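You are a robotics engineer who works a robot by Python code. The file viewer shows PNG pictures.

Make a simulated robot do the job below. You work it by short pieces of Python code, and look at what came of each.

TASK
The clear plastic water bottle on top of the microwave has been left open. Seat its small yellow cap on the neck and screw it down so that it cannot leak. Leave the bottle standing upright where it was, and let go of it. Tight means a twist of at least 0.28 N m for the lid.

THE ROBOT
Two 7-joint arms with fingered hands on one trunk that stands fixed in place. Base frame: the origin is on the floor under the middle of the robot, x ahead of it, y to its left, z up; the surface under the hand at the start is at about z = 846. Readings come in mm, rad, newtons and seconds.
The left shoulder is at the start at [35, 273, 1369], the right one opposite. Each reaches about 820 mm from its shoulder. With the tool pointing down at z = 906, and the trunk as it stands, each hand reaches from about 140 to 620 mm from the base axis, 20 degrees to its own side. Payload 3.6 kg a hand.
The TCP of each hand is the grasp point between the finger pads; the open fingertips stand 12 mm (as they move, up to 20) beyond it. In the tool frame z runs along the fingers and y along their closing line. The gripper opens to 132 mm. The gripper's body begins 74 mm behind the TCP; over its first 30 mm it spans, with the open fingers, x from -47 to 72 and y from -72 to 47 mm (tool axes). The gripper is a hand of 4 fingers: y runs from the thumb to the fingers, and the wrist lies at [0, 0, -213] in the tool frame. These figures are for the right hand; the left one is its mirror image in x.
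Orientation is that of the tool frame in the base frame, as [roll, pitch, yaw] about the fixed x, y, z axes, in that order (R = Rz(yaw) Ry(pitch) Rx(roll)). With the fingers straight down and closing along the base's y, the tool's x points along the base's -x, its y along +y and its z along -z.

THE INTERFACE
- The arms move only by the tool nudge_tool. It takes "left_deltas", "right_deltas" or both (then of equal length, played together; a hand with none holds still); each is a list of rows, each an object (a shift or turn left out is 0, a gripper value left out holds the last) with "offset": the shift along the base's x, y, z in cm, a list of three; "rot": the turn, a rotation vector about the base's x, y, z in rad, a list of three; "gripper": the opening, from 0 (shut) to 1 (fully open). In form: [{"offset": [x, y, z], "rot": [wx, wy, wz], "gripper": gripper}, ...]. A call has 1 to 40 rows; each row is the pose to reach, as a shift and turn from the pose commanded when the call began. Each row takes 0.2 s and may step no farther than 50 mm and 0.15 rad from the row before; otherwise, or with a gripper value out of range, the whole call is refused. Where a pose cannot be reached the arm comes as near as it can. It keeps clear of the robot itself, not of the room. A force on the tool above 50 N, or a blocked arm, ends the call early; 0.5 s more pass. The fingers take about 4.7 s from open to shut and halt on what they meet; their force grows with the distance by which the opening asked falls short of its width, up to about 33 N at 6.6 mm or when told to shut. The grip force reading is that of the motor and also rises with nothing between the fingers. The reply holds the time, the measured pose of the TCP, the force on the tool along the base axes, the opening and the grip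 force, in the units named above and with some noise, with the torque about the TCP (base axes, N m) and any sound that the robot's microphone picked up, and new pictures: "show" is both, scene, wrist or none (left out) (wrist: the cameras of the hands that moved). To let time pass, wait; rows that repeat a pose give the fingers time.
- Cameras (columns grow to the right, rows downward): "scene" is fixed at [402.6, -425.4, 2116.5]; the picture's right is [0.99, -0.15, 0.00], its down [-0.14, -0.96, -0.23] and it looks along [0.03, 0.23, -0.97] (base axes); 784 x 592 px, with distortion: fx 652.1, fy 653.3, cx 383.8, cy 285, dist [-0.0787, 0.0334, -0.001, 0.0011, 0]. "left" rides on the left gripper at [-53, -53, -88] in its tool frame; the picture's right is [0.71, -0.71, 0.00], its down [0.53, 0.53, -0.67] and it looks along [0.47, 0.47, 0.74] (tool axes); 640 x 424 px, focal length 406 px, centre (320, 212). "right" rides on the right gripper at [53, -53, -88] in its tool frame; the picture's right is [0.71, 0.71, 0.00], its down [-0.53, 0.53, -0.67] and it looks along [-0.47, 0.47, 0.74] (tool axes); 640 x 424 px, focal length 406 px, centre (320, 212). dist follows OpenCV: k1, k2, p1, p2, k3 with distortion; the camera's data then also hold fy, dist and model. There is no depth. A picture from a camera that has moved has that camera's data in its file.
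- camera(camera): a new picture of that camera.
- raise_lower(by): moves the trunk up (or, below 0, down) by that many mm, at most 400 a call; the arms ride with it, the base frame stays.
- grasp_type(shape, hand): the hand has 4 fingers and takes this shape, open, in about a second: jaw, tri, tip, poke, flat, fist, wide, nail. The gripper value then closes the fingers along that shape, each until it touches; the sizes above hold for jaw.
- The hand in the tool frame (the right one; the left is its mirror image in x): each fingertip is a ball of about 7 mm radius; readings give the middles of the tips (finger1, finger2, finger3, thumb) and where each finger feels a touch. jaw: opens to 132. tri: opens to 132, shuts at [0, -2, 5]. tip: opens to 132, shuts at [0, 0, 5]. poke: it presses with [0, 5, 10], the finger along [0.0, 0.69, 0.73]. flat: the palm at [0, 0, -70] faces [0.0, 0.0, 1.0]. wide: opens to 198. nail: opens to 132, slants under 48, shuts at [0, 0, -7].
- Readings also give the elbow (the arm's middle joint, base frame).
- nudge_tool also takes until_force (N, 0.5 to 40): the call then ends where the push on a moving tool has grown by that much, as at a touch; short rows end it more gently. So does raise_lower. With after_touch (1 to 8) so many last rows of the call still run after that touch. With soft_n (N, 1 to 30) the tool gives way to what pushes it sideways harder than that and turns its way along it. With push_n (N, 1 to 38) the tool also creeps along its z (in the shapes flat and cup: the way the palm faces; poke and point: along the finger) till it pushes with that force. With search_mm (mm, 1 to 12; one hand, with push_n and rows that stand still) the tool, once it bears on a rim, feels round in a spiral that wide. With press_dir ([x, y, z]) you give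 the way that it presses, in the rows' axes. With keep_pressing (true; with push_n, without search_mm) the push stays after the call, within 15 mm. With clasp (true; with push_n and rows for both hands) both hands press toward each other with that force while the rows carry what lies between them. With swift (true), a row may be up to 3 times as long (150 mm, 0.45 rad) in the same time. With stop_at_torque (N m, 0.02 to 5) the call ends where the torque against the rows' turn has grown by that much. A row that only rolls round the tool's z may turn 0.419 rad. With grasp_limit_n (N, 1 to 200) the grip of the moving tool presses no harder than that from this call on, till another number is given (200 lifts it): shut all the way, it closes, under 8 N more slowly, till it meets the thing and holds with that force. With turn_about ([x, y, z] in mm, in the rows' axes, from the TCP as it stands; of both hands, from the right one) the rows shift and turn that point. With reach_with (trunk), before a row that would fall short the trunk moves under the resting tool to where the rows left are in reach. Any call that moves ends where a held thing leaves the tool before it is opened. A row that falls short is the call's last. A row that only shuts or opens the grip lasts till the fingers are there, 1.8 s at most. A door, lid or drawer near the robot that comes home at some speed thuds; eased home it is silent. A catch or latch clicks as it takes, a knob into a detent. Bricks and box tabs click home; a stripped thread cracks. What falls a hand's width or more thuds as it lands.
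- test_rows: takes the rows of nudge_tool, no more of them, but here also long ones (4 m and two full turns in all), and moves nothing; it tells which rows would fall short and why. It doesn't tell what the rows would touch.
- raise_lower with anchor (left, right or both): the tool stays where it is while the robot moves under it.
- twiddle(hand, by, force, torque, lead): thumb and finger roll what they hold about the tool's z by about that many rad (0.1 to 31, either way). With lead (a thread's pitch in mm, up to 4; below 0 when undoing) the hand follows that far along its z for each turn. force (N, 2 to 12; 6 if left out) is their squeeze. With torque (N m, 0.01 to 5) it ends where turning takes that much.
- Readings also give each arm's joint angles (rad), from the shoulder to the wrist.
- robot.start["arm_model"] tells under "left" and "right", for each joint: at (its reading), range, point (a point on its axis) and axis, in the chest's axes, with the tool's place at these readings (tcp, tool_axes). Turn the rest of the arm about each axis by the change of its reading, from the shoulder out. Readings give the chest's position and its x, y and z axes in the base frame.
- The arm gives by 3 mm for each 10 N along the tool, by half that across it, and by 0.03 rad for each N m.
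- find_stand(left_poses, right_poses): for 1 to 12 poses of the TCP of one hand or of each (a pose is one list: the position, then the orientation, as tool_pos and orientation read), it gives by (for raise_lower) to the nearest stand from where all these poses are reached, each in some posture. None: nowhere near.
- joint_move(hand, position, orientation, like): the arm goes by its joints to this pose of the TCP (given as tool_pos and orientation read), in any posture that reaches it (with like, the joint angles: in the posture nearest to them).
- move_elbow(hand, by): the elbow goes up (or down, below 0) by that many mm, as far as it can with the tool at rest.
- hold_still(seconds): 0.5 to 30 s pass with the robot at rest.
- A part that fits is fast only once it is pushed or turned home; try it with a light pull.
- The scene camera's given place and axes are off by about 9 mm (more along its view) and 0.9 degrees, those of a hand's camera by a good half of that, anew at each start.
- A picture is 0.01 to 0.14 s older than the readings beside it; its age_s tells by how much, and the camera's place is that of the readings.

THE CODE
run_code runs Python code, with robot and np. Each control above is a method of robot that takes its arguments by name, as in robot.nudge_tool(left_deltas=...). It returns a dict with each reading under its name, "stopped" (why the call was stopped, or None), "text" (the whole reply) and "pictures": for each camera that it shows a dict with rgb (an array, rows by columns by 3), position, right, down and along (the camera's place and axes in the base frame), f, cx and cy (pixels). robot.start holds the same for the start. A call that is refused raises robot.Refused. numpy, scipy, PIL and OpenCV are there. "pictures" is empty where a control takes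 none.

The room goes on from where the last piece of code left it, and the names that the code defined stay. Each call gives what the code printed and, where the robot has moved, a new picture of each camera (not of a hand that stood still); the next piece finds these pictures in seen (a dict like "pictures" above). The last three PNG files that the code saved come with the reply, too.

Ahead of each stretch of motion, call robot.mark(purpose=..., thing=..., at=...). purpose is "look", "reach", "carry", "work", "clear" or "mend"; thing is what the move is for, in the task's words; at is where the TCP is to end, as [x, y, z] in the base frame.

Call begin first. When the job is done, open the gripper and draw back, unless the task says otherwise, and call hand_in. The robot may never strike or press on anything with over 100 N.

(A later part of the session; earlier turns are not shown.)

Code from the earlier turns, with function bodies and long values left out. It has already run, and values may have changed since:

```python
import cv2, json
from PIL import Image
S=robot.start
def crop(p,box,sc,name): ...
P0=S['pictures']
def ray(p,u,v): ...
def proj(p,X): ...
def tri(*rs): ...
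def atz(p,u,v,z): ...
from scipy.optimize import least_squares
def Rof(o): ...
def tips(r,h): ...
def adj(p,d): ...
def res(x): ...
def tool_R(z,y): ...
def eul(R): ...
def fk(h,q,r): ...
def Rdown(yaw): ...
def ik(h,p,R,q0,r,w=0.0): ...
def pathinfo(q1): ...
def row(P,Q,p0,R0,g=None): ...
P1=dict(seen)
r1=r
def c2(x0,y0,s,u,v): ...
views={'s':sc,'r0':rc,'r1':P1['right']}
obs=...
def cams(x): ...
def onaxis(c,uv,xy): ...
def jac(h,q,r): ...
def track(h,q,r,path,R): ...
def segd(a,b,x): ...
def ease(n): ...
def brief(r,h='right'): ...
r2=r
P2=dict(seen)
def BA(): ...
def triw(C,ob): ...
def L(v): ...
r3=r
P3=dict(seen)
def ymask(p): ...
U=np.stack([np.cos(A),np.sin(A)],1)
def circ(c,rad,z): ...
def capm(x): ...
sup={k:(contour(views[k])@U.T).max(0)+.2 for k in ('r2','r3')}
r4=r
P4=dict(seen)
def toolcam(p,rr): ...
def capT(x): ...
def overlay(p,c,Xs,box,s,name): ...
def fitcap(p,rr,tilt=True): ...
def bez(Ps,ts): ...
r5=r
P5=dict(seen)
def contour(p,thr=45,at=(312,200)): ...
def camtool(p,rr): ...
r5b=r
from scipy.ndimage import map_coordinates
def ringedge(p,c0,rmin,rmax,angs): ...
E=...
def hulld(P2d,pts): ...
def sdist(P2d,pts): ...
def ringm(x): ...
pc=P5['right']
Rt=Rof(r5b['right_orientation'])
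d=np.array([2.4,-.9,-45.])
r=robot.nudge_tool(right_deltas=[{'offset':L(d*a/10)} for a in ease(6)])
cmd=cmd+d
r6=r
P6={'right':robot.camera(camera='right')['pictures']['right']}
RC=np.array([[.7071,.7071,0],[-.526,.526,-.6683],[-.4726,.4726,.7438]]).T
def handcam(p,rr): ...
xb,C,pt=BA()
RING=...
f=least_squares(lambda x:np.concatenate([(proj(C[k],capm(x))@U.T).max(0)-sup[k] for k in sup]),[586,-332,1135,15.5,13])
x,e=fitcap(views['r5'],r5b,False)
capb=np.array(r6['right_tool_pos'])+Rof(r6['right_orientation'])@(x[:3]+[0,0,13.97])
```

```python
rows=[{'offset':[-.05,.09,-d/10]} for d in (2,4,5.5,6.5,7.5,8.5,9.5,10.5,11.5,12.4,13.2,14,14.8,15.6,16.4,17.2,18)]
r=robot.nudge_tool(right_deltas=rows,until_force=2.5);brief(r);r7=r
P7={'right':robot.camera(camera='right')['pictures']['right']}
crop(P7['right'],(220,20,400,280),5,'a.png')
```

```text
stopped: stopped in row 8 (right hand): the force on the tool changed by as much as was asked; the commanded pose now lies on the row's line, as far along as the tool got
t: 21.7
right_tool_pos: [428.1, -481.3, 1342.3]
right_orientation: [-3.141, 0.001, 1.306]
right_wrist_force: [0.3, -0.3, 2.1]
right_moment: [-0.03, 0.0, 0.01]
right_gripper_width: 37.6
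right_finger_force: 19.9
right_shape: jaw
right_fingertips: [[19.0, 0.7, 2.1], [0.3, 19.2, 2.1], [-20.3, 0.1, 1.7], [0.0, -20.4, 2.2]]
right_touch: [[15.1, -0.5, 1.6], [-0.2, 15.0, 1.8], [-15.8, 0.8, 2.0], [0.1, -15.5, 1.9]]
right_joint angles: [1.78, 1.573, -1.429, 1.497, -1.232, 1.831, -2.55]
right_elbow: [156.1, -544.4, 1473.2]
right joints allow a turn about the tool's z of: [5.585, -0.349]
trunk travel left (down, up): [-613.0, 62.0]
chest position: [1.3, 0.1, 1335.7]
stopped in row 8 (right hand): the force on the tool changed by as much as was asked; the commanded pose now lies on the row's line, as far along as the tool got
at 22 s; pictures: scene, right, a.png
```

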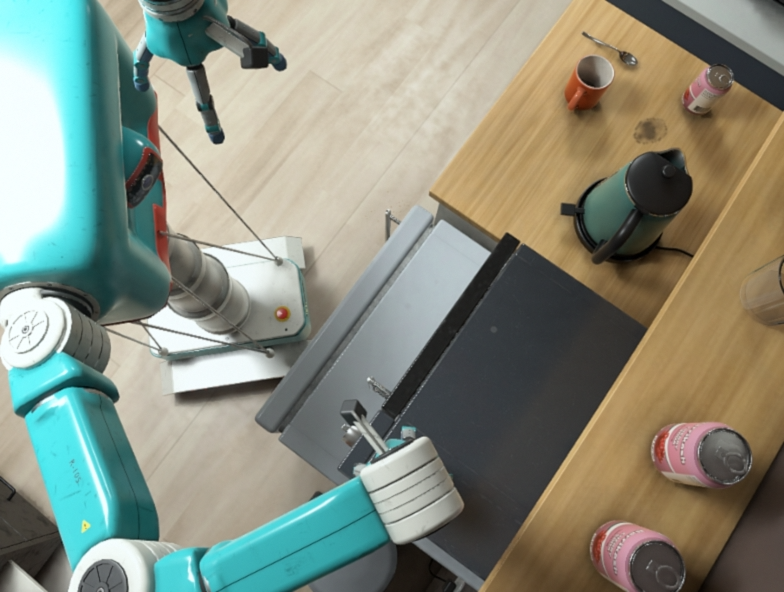

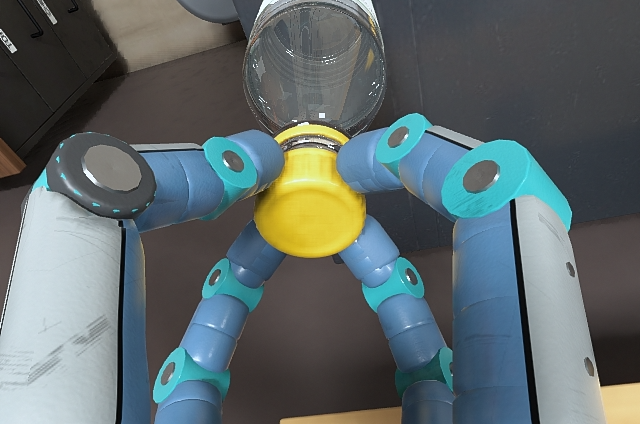

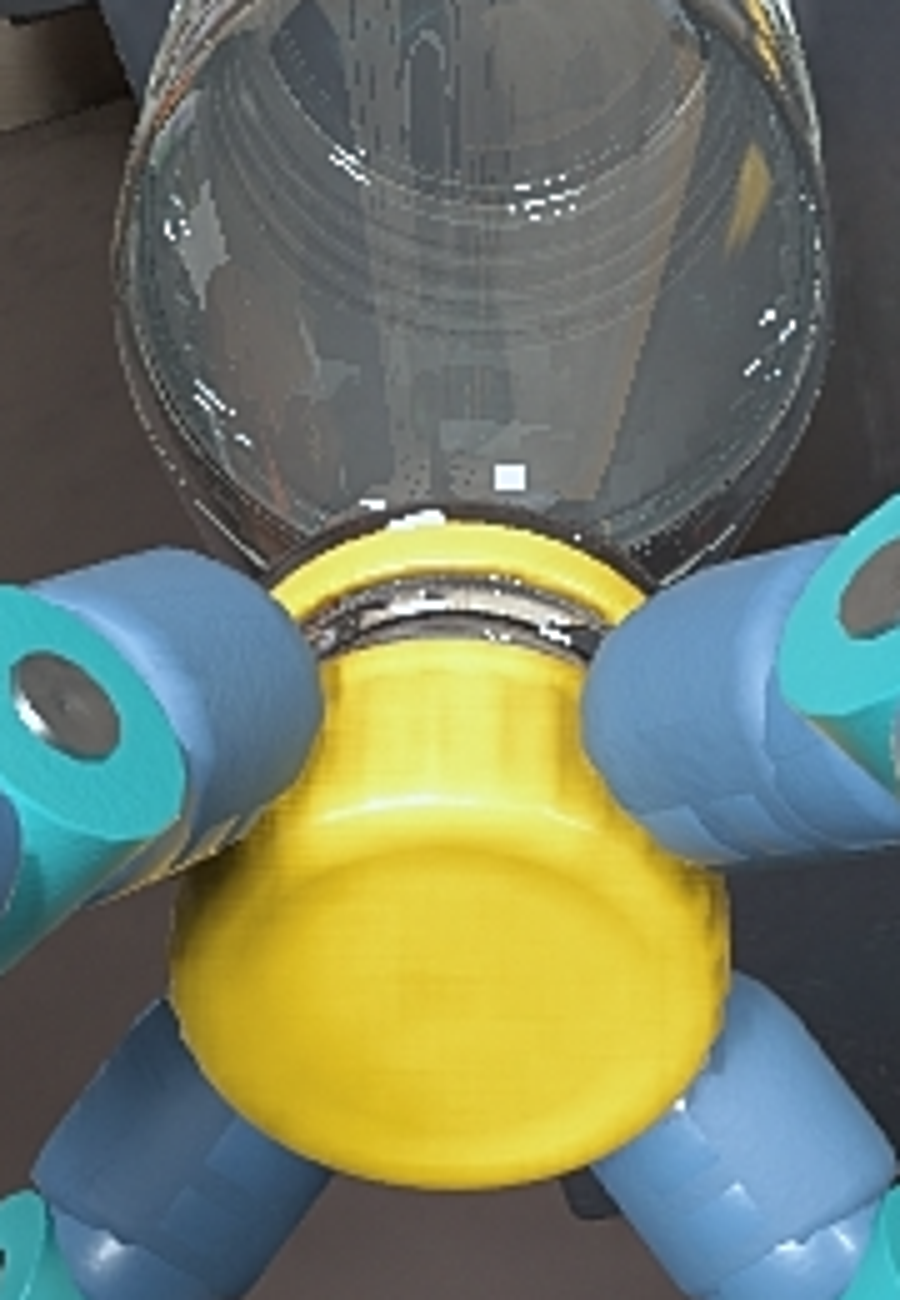

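```python
robot.mark(purpose='work',thing='small yellow cap',at=[428,-481,1338])
r=robot.nudge_tool(right_deltas=[{}]*4,push_n=7);brief(r);r8=r
P8={'right':robot.camera(camera='right')['pictures']['right']}
crop(P8['right'],(220,20,400,280),5,'a.png')
```

```text
stopped: None
t: 23.0
right_tool_pos: [425.9, -481.3, 1342.1]
right_orientation: [3.141, 0.001, 1.306]
right_wrist_force: [-0.4, -1.0, 5.5]
right_mean force: [-0.18, -0.34, 4.8]
right_moment: [-0.07, 0.02, 0.03]
right_gripper_width: 38.0
right_finger_force: 19.9
right_shape: jaw
right_fingertips: [[19.0, 0.7, 2.1], [0.3, 19.2, 2.1], [-20.3, 0.1, 1.7], [0.0, -20.4, 2.2]]
right_touch: [[14.4, -0.6, 2.3], [-0.2, 15.5, 2.4], [-16.1, -0.3, 1.2], [-0.1, -15.7, 1.6]]
right_joint angles: [1.777, 1.573, -1.429, 1.499, -1.234, 1.827, -2.55]
right_elbow: [156.1, -544.4, 1473.2]
right joints allow a turn about the tool's z of: [5.585, -0.349]
trunk travel left (down, up): [-613.0, 62.0]
chest position: [1.0, 0.4, 1335.8]
at 23 s; pictures: scene, a.png
```

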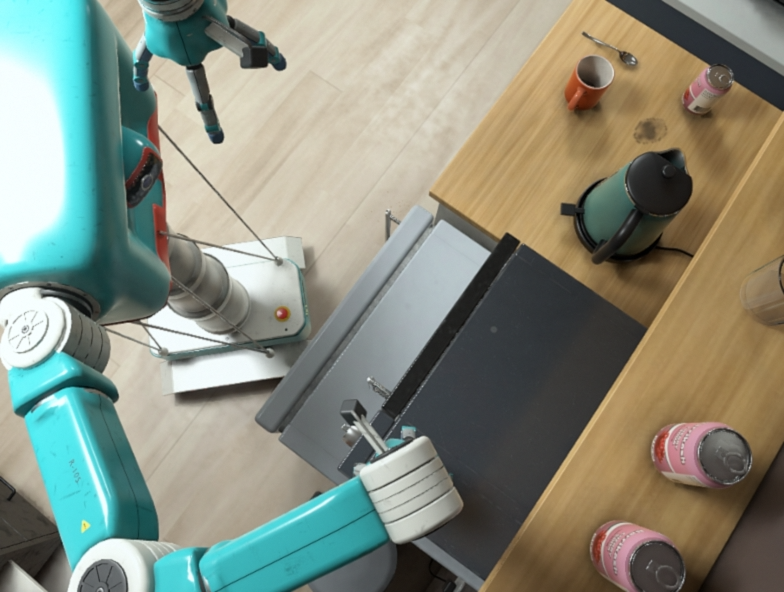

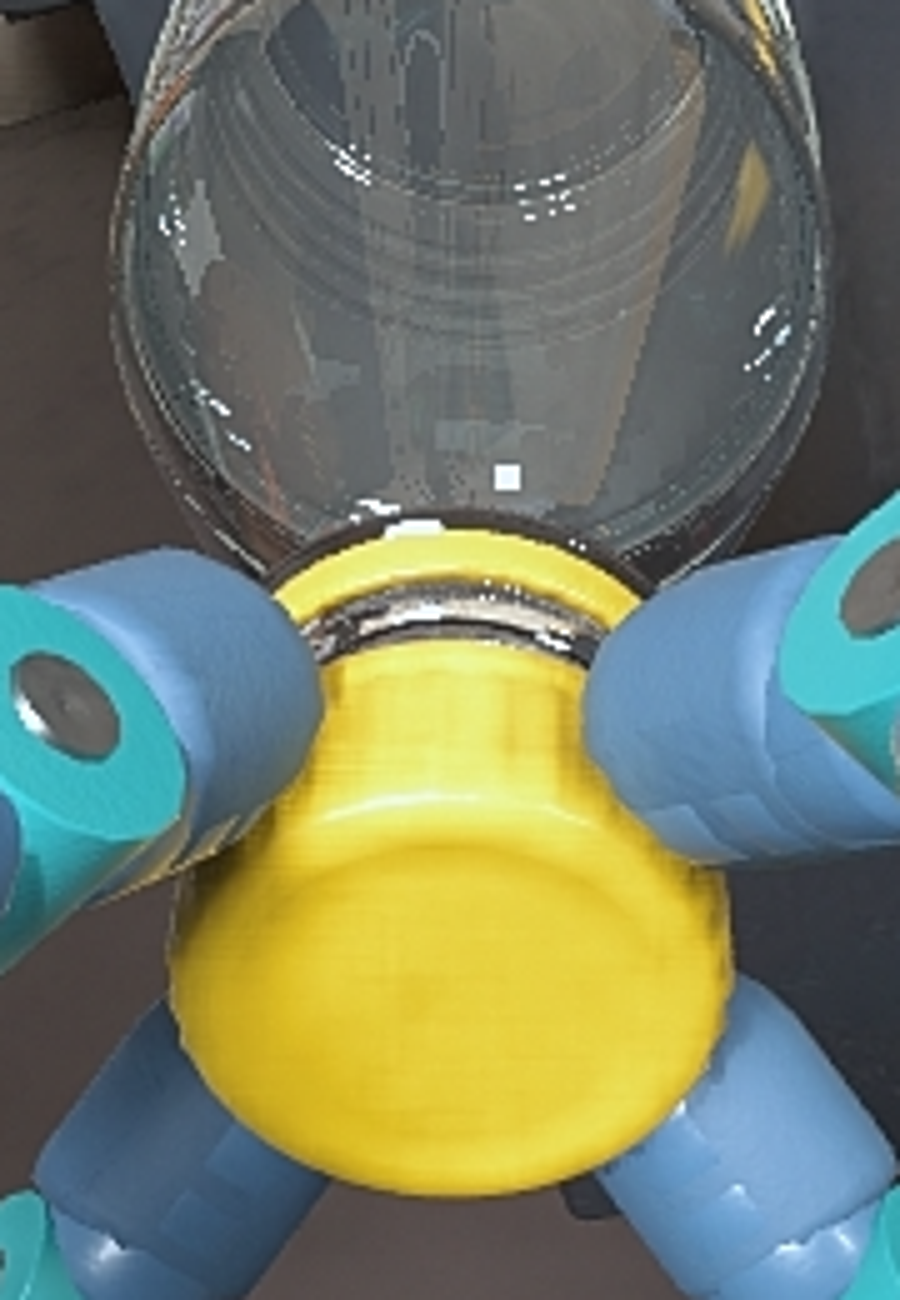

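```python
def ringm(x): return np.r_[circ(x,x[3],x[2]+x[4]),circ(x,x[3],x[2])]
for ks in (('r5','r1','s','r6'),('r5','r1','s')):
    f=least_squares(lambda x:np.concatenate([sdist(proj(C[k],ringm(x)),E[k]) for k in ks]),[427,-482,1322,16.,3]);print(ks,f.x,f.fun.std())
RG=f.x
def vedge(p,us,v0,v1,rising=True):
    Y=ymask(p);o=[]
    for u in us:
        vv=np.arange(v0,v1,.1);y=map_coordinates(Y,[vv,np.full_like(vv,u)],order=1)
        if rising: j=np.argmax(y>75)
        else: j=len(y)-np.argmax(y[::-1]<75)
        if 0<j<len(y):o.append([u,vv[j]])
    return np.array(o)
TC=toolcam(views['r5'],r5b)
for nm,p in (('r6',P6['right']),('r7',P7['right']),('r8',P8['right'])):
    er=vedge(p,range(278,346,2),95,142);ec=vedge(p,range(289,336,2),140,162,False)
    xc,_=fitcap(handcam(p,r5b),r5b,False) if nm=='r6' else (xc,0)
    fr=least_squares(lambda x:sdist(proj(TC,circ([x[0]*.7071-x[2]*.7071,x[0]*.7071+x[2]*.7071],RG[3],x[1])),er),[0,20,0.]).x
    fr0=least_squares(lambda x:sdist(proj(TC,circ([x[0]*.7071,x[0]*.7071],RG[3],x[1])),er),[0,20.]).x
    fc=least_squares(lambda x:sdist(proj(TC,circ([x[0]*.7071,x[0]*.7071],15.48,x[1])),ec),[0,9.],loss='soft_l1').x
    print(nm,'ring lat,z',fr0,'free',fr,'cap lat,z',fc)
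print(onaxis(C['r5'],obs['lip']['r5'],RG))
for rr in (r5,r5b,r6,r7,r8): print(fk('right',rr['right_joint angles'],r5)[0],rr['right_tool_pos'])
crop(P8['right'],(265,105,360,190),12,'a.png')
```

```text
('r5', 'r1', 's', 'r6') [ 427.211 -482.616 1321.696   15.952    2.578] 0.873598401062399
('r5', 'r1', 's') [ 427.238 -482.605 1321.056   15.99     3.084] 0.8803369962648473
r6 ring lat,z [-1.007 29.355] free [-0.846 24.425 -2.575] cap lat,z [-0.945  7.32 ]
r7 ring lat,z [-0.761 18.465] free [-0.641 14.955 -2.03 ] cap lat,z [-0.979  7.35 ]
r8 ring lat,z [-0.793 17.7  ] free [-0.666 13.976 -2.17 ] cap lat,z [-0.949  7.221]
(array([ 427.306, -482.569, 1334.174]), [0.1, 0.1])
[ 425.131 -481.596 1396.486] [426.1, -481.6, 1395.7]
[ 424.724 -481.72  1396.486] [426.0, -481.4, 1395.6]
[ 427.97  -482.628 1351.81 ] [428.5, -482.8, 1350.4]
[ 426.331 -481.775 1344.051] [428.1, -481.3, 1342.3]
[ 426.875 -481.846 1342.719] [425.9, -481.3, 1342.1]
at 23 s; pictures: a.png
```

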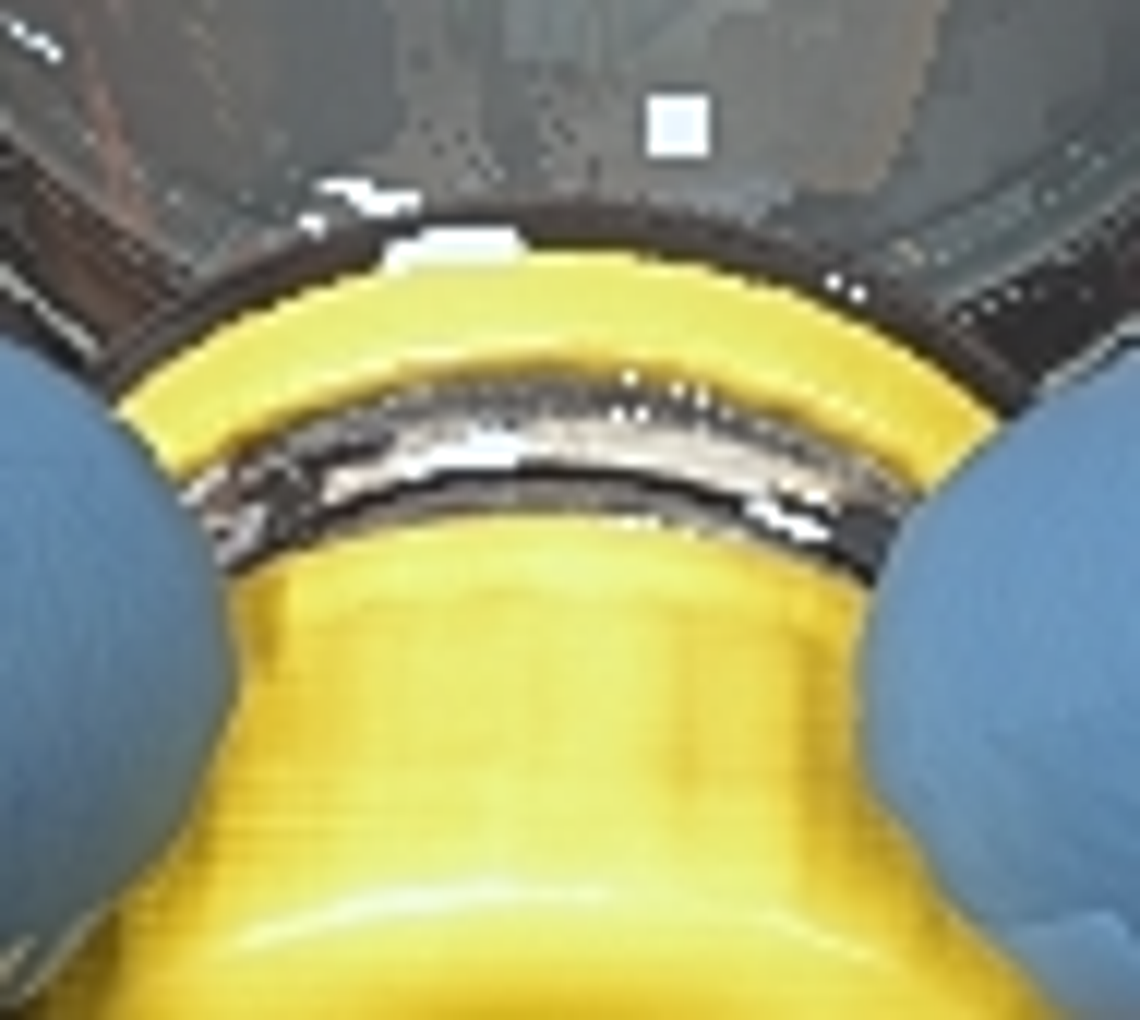

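```python
h=np.array([.55,-.83,0])
rows=[{'offset':L((h*s+[0,0,z])/10)} for s,z in ((.2,1.8),(1.5,2.0),(1.6,1.0),(1.6,0),(1.6,-1),(1.6,-2),(1.6,-3),(1.6,-4),(1.6,-5),(1.6,-6),(1.6,-7),(1.6,-8))]
r=robot.nudge_tool(right_deltas=rows,until_force=3);brief(r);r9=r
def look(nm='a.png'):
    p=robot.camera(camera='right')['pictures']['right']
    crop(p,(220,20,400,280),5,nm);return p
p9=look()
```

```text
stopped: stopped in row 5 (right hand): the force on the tool changed by as much as was asked; the commanded pose now lies on the row's line, as far along as the tool got
t: 24.6
right_tool_pos: [428.0, -482.9, 1343.0]
right_orientation: [-3.141, 0.001, 1.306]
right_wrist_force: [-0.3, 0.7, 1.5]
right_moment: [-0.01, 0.02, -0.03]
right_gripper_width: 38.0
right_finger_force: 20.1
right_shape: jaw
right_fingertips: [[19.0, 0.7, 2.1], [0.3, 19.2, 2.1], [-20.3, 0.1, 1.7], [0.0, -20.4, 2.2]]
right_touch: [[14.9, 0.3, 1.2], [0.3, 14.2, 1.7], [-16.5, -0.1, 2.4], [0.5, -15.6, 2.2]]
right_joint angles: [1.777, 1.569, -1.428, 1.489, -1.236, 1.831, -2.557]
right_elbow: [156.5, -544.0, 1475.9]
right joints allow a turn about the tool's z of: [5.585, -0.349]
trunk travel left (down, up): [-613.0, 62.0]
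chest position: [0.9, 0.4, 1335.7]
stopped in row 5 (right hand): the force on the tool changed by as much as was asked; the commanded pose now lies on the row's line, as far along as the tool got
at 25 s; pictures: scene, a.png
```

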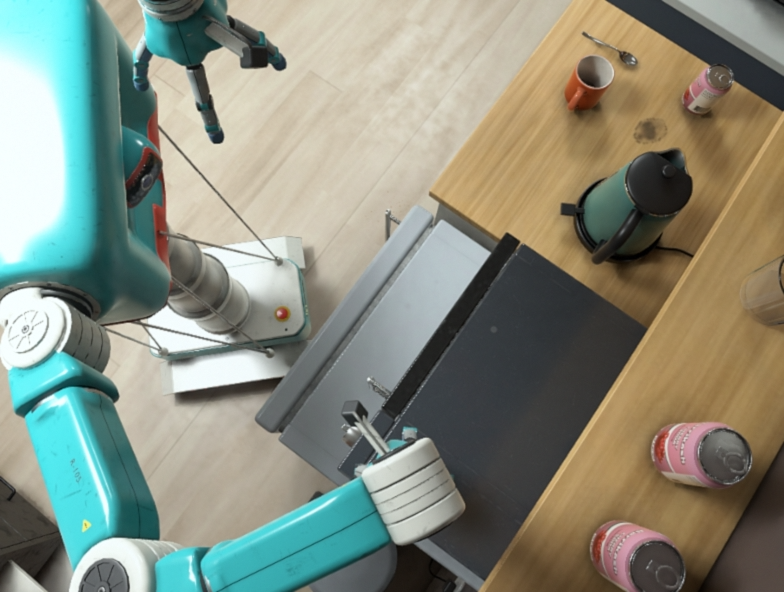

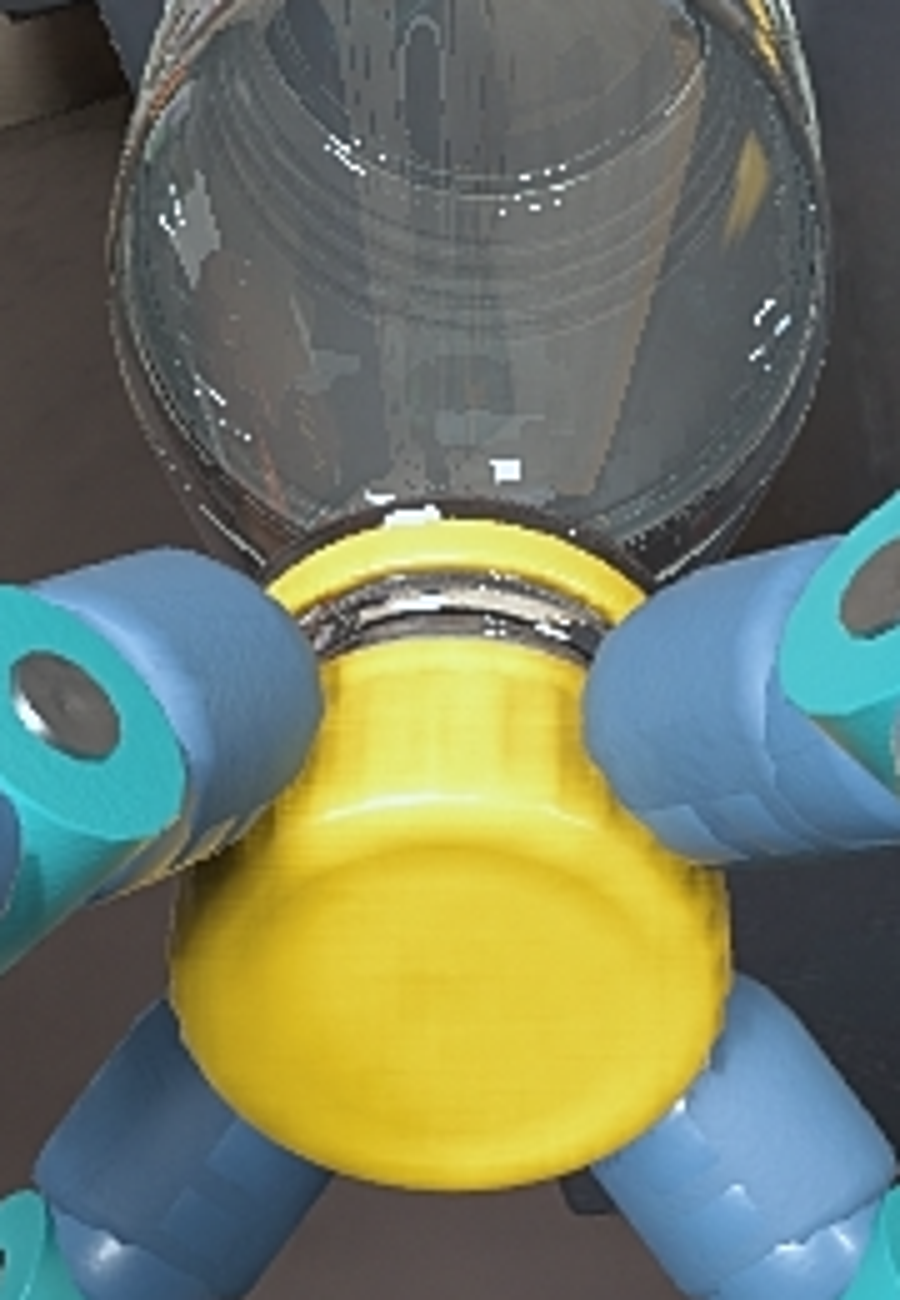

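```python
def gray(p): return cv2.GaussianBlur(cv2.cvtColor(np.asarray(p['rgb']).astype(np.uint8),cv2.COLOR_RGB2GRAY).astype(np.float32),(0,0),1)
def shift(a,b,box):
    x0,y0,x1,y1=box;W=np.eye(2,3,dtype=np.float32)
    try: cc,W=cv2.findTransformECC(gray(a)[y0:y1,x0:x1],gray(b)[y0:y1,x0:x1],W,cv2.MOTION_TRANSLATION,(3,100,1e-6),None,1)
    except Exception as e: return None
    return W[:,2].round(2)
boxes={'far':(0,0,110,100),'mwcorner':(228,5,246,45),'shelf':(265,405,330,424),'shelfR':(602,345,640,380),'water':(246,40,386,105),'ring':(290,119,335,143),'cap':(270,235,350,262)}
for n,b in boxes.items(): print(n,shift(P7['right'],P8['right'],b),shift(P7['right'],p9,b))
print(P7['right']['position'],P8['right']['position'],p9['position'])
c=adj(handcam(p9,r7),xb[6:12])
for n,X in (('ring',[419,-468.6,1321.5]),('water',[427,-482,1265]),('mw',pt['m2']),('shelf',[483,-617,1346])):
    print(n,proj(c,X),proj(c,np.array(X)-h)-proj(c,X),proj(c,np.array(X)+[0,0,1])-proj(c,X))
```

```text
far [-1.37 -0.54] [-0.62 -0.83]
mwcorner [-1.19 -0.78] [-0.62 -0.87]
shelf [-0.19  1.12] [-1.54 -0.73]
shelfR [-6.27 -7.44] [-4.85 -5.82]
water [-0.43  0.11] [-0.61 -1.71]
ring [-0.34  1.4 ] [-0.59 -0.65]
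cap [-0.19  1.51] [-0.26  0.49]
[ 389.8 -415.9 1429.9] [ 389.3 -417.1 1430.1] [ 390.4 -419.1 1429.9]
ring [[308.132 121.816]] [[-0.294 -3.002]] [[-0.099  1.753]]
water [[313.472  85.874]] [[-0.184 -2.229]] [[-0.046  1.065]]
mw [[213.811 -58.183]] [[-0.383 -1.862]] [[-0.316  0.297]]
shelf [[278.375 420.25 ]] [[-0.262 -0.746]] [[-0.16  2.04]]
at 25 s; pictures: none, as the robot has not moved
```

```python
ecc=np.array([-.75,-.55,0])
def about(rr): return L(Rof(rr['right_orientation'])@ecc)
n=11
rows=[{'offset':L(-h*.9*min(1,(i+1)/1)/10),'rot':[0,0,-1.57*(i+1)/n]} for i in range(n)]
r=robot.nudge_tool(right_deltas=rows,push_n=6,stop_at_torque=.15,turn_about=about(r9));brief(r);r10=r
p10=look()
def gap(p):
    er=vedge(p,range(282,340,2),100,146);ec=vedge(p,range(289,336,2),140,164,False)
    o=[]
    for e,R_,z in ((er,16,18.),(ec,15.48,8.)):
        o.append(least_squares(lambda x:sdist(proj(TC,circ([x[0]*.7071,x[0]*.7071],R_,x[1])),e),[0,z],loss='soft_l1').x if len(e)>4 else None)
    return o
print(gap(p9),gap(p10))
```

```text
stopped: None
t: 27.3
right_tool_pos: [427.8, -483.7, 1334.4]
right_orientation: [-3.138, -0.005, -0.263]
right_wrist_force: [-0.1, -0.7, 6.8]
right_moment: [0.03, -0.03, 0.05]
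right_gripper_width: 37.4
right_finger_force: 20.2
right_shape: jaw
right_fingertips: [[19.0, 0.7, 2.1], [0.3, 19.2, 2.1], [-20.3, 0.1, 1.7], [-0.2, -20.7, 3.1]]
right_touch: [[14.4, -0.3, 1.9], [-0.4, 15.2, 1.2], [-15.1, 0.5, 2.2], [0.4, -16.1, 3.4]]
right_joint angles: [1.768, 1.583, -1.44, 1.51, -1.23, 1.803, -0.986]
right_elbow: [153.9, -545.9, 1474.5]
right joints allow a turn about the tool's z of: [4.014, -1.92]
trunk travel left (down, up): [-613.0, 62.0]
chest position: [0.8, 0.3, 1335.8]
[array([-0.864, 18.814]), array([-0.83 ,  7.347])] [array([-0.809, 13.787]), array([-0.981,  6.608])]
at 27 s; pictures: scene, right, a.png
```

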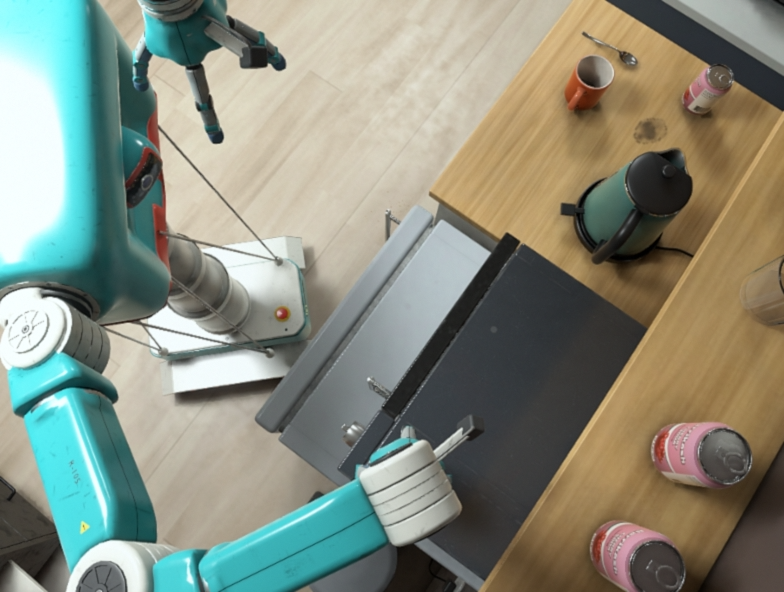

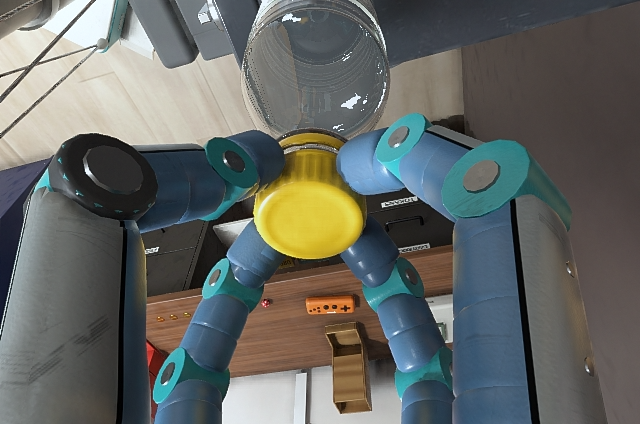

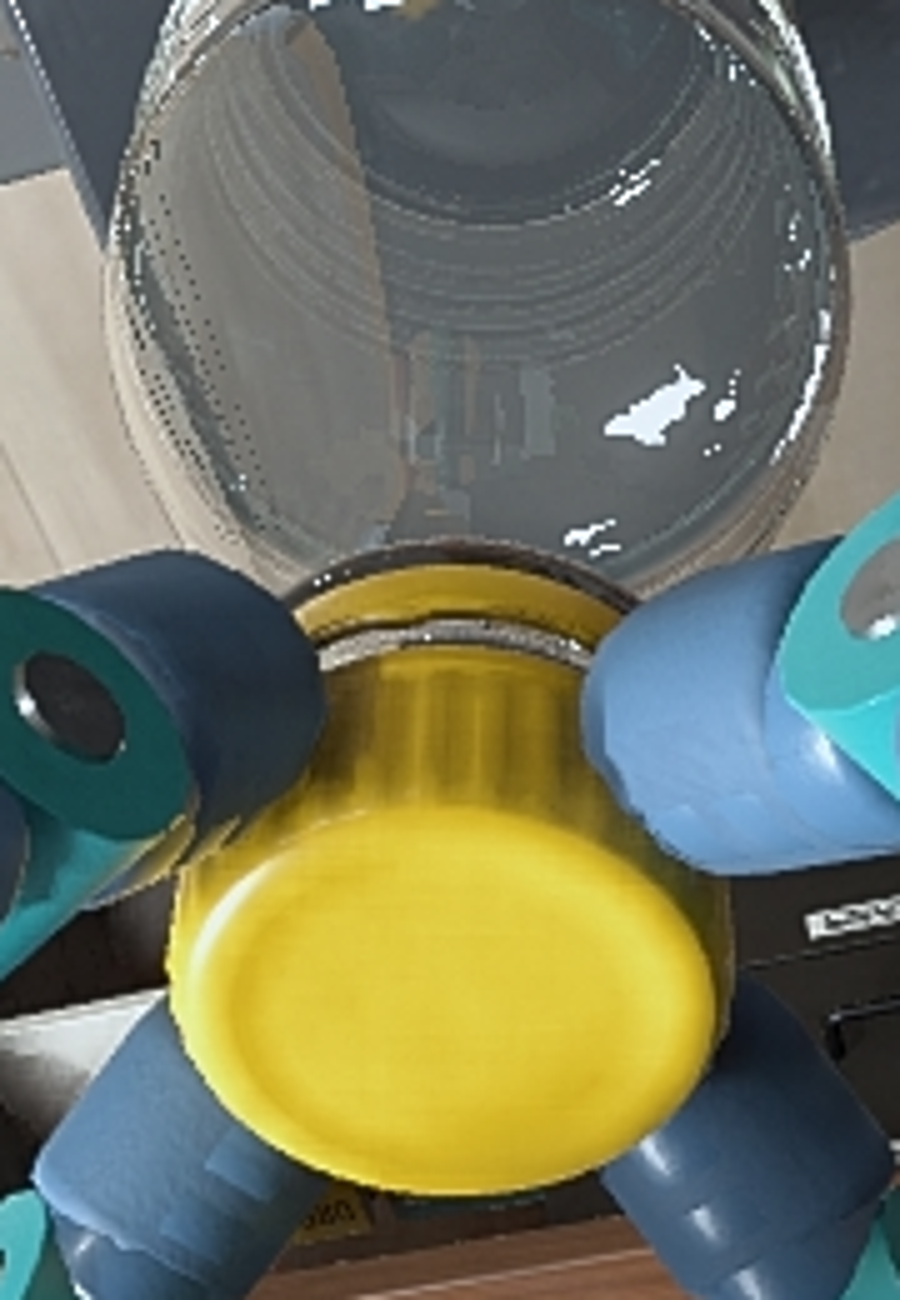

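```python
n=24
rows=[{'rot':[0,0,-3.45*(i+1)/n]} for i in range(n)]
r=robot.nudge_tool(right_deltas=rows,push_n=10,stop_at_torque=.11,turn_about=about(r10));brief(r);r11=r
p11=look();print(gap(p11))
```

```text
stopped: None
t: 32.6
right_tool_pos: [426.4, -481.0, 1332.6]
right_orientation: [-3.139, 0.005, 2.57]
right_wrist_force: [-0.5, -0.4, 9.0]
right_moment: [-0.1, 0.0, 0.11]
right_gripper_width: 37.6
right_finger_force: 20.1
right_shape: jaw
right_fingertips: [[19.0, 0.7, 2.1], [0.3, 19.2, 2.1], [-20.3, 0.1, 1.7], [-0.2, -20.7, 3.1]]
right_touch: [[15.0, 0.2, 2.6], [-0.6, 14.8, 2.2], [-16.9, 0.2, 2.2], [1.4, -16.3, 3.2]]
right_joint angles: [1.794, 1.581, -1.48, 1.52, -1.229, 1.789, 2.47]
right_elbow: [151.8, -548.4, 1470.3]
right joints allow a turn about the tool's z of: [0.524, -5.411]
trunk travel left (down, up): [-613.0, 62.0]
chest position: [-0.8, 0.8, 1336.2]
[array([-0.205, 11.29 ]), array([-1.56 ,  6.376])]
at 33 s; pictures: scene, right, a.png
```

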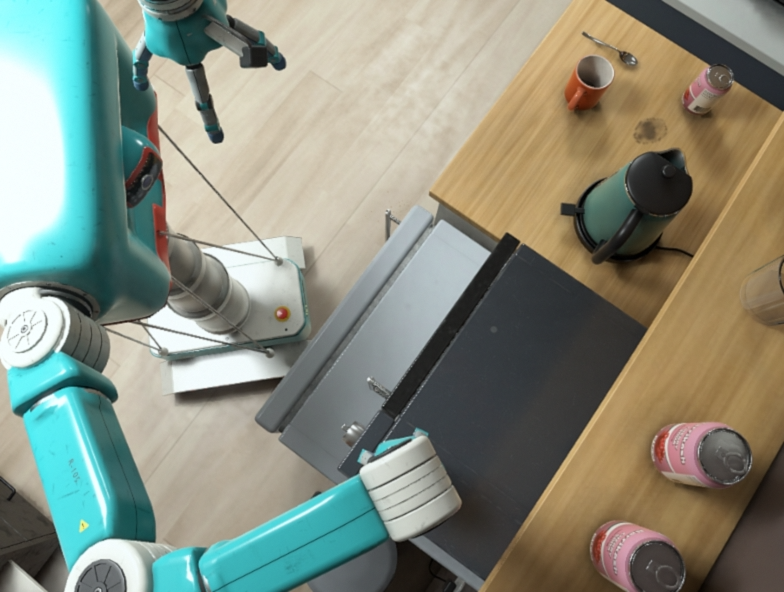

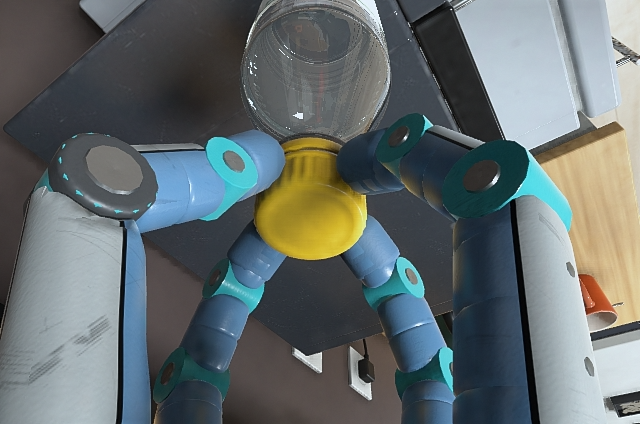

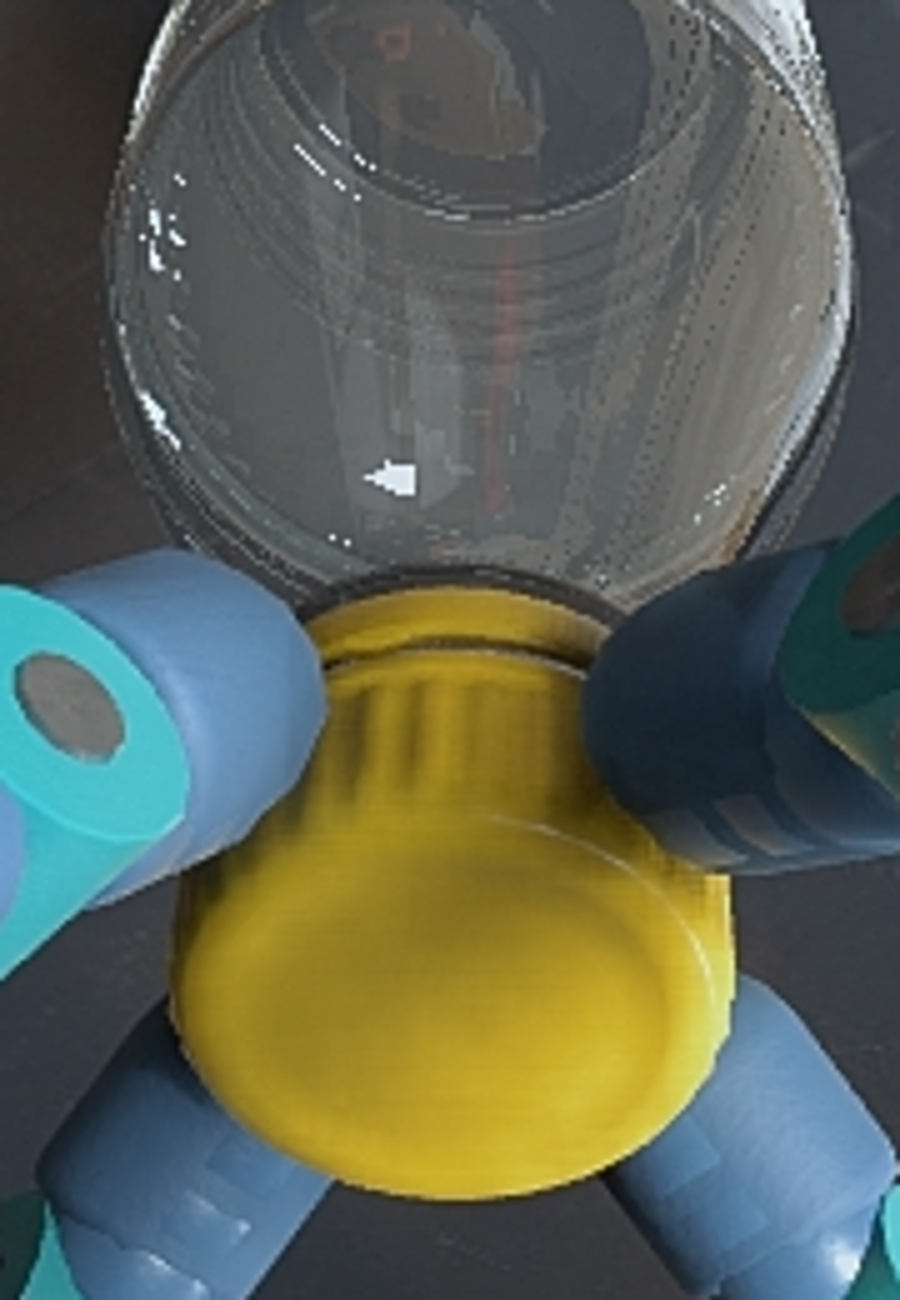

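```python
rows=[{'rot':[0,0,-a]} for a in (.02,.05,.1,.16,.22,.29,.36,.42,.47)]
r=robot.nudge_tool(right_deltas=rows,push_n=22,stop_at_torque=.3,turn_about=about(r11));brief(r);r12=r
p12=look();print(gap(p12))
```

```text
stopped: None
t: 34.7
right_tool_pos: [426.1, -479.5, 1331.7]
right_orientation: [3.131, 0.011, 2.109]
right_wrist_force: [-0.2, 0.8, 22.1]
right_moment: [-0.05, 0.02, 0.18]
right_gripper_width: 38.1
right_finger_force: 20.4
right_shape: jaw
right_fingertips: [[18.2, -0.3, 0.9], [0.3, 19.2, 2.1], [-20.3, 0.1, 1.7], [1.0, -20.1, 2.1]]
right_touch: [[13.8, -0.1, 1.3], [-1.5, 15.2, 2.2], [-16.6, 0.4, 1.2], [-0.1, -15.9, 2.4]]
right_joint angles: [1.792, 1.59, -1.484, 1.534, -1.229, 1.772, 2.934]
right_elbow: [148.6, -542.8, 1475.1]
right joints allow a turn about the tool's z of: [0.0, -5.934]
trunk travel left (down, up): [-613.0, 62.0]
chest position: [-0.6, 1.2, 1335.1]
[array([-1.624,  9.468]), array([-6.727, 10.691])]
at 35 s; pictures: scene, right, a.png
```

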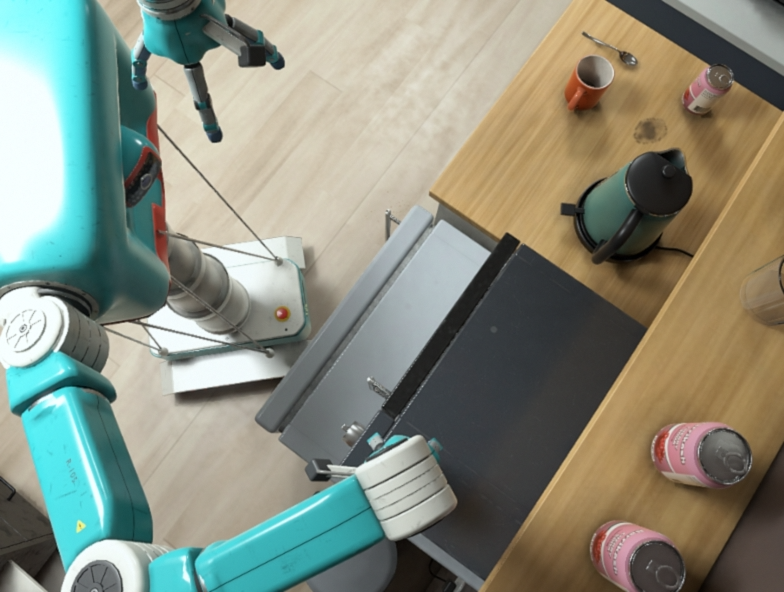

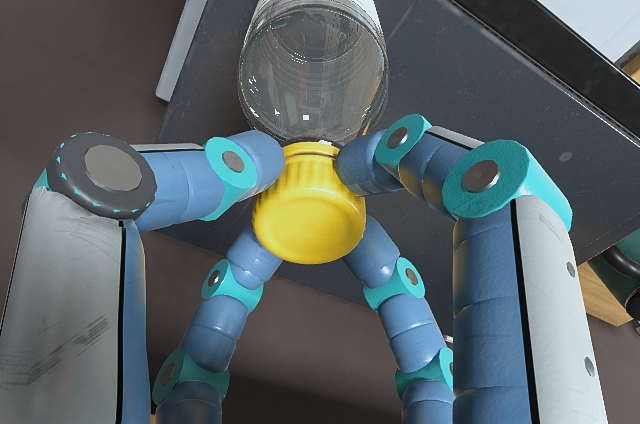

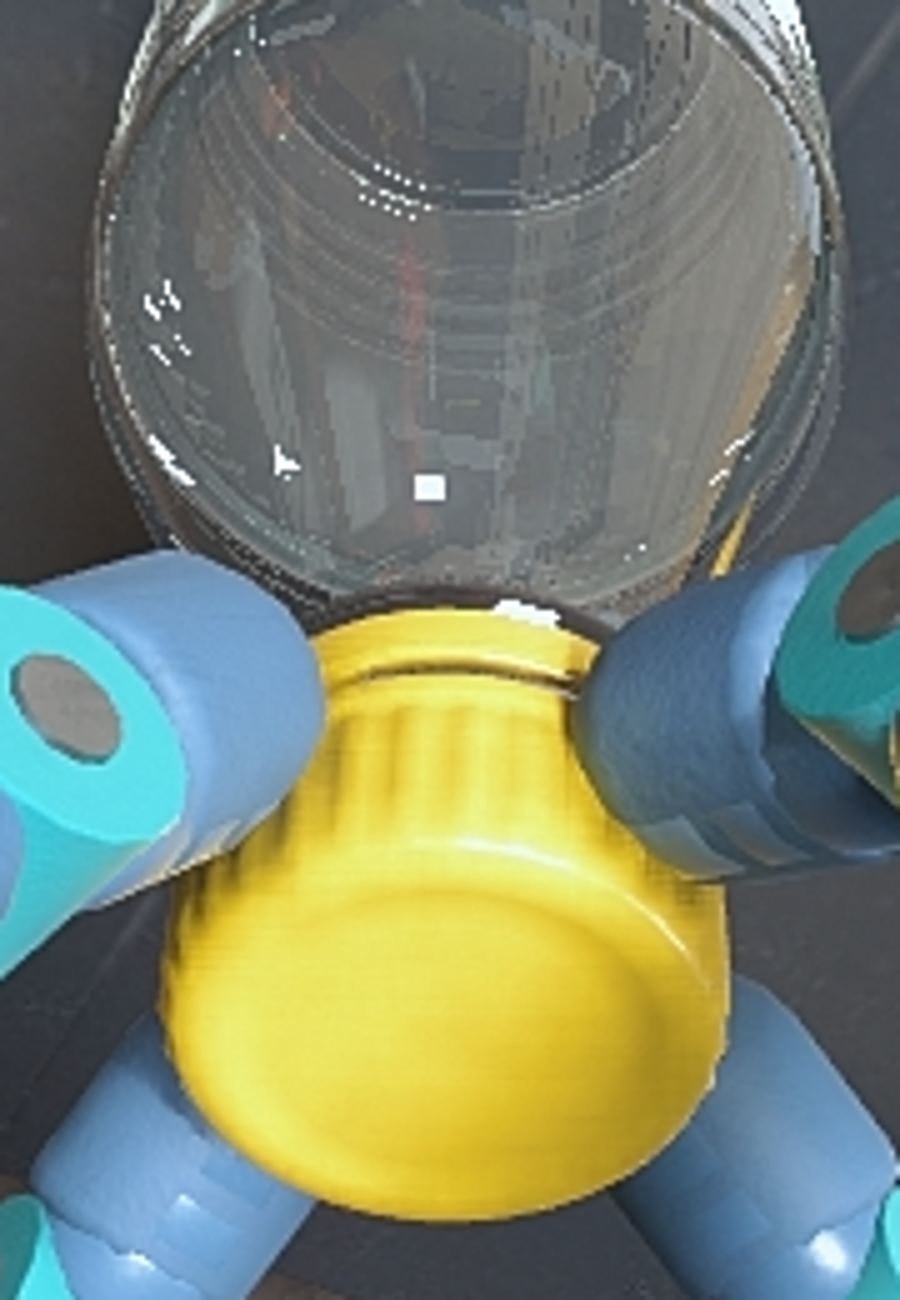

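```python
ims=[cv2.resize(np.asarray(p['rgb']).astype(np.uint8)[0:45,230:400],None,fx=7,fy=7,interpolation=cv2.INTER_CUBIC) for p in (p9,p10,p11,p12)]
Image.fromarray(np.vstack(ims)).save('a.png')
ims=[cv2.resize(np.asarray(p['rgb']).astype(np.uint8)[120:165,270:355],None,fx=7,fy=7,interpolation=cv2.INTER_CUBIC) for p in (p9,p10,p11,p12)]
Image.fromarray(np.vstack(ims)).save('b.png')
print({k:v for k,v in r12.items() if k.startswith('left') or k.startswith('chest')})
```

```text
{'left_tool_pos': [285.4, -36.8, 1508.7], 'left_orientation': [-3.14, 0.002, 3.141], 'left_wrist_force': [-1.2, 0.4, 0.1], 'left_moment': [-0.02, 0.0, 0.0], 'left_gripper_width': 131.7, 'left_finger_force': 0.1, 'left_shape': 'jaw', 'left_fingertips': [[-74.0, -0.2, 5.1], [0.4, 72.3, 5.1], [73.1, 0.1, 4.5], [0.0, -73.7, 5.0]], 'left_joint angles': [2.316, 0.407, -1.028, 1.161, -0.915, 2.009, -0.035], 'left_elbow': [256.2, 213.4, 1586.1], 'chest position': [-0.6, 1.2, 1335.1], 'chest axes': [[1.0, 0.0, -0.0004], [0.0, 1.0, -0.0012], [0.0004, 0.0012, 1.0]]}
at 35 s; pictures: a.png, b.png
```

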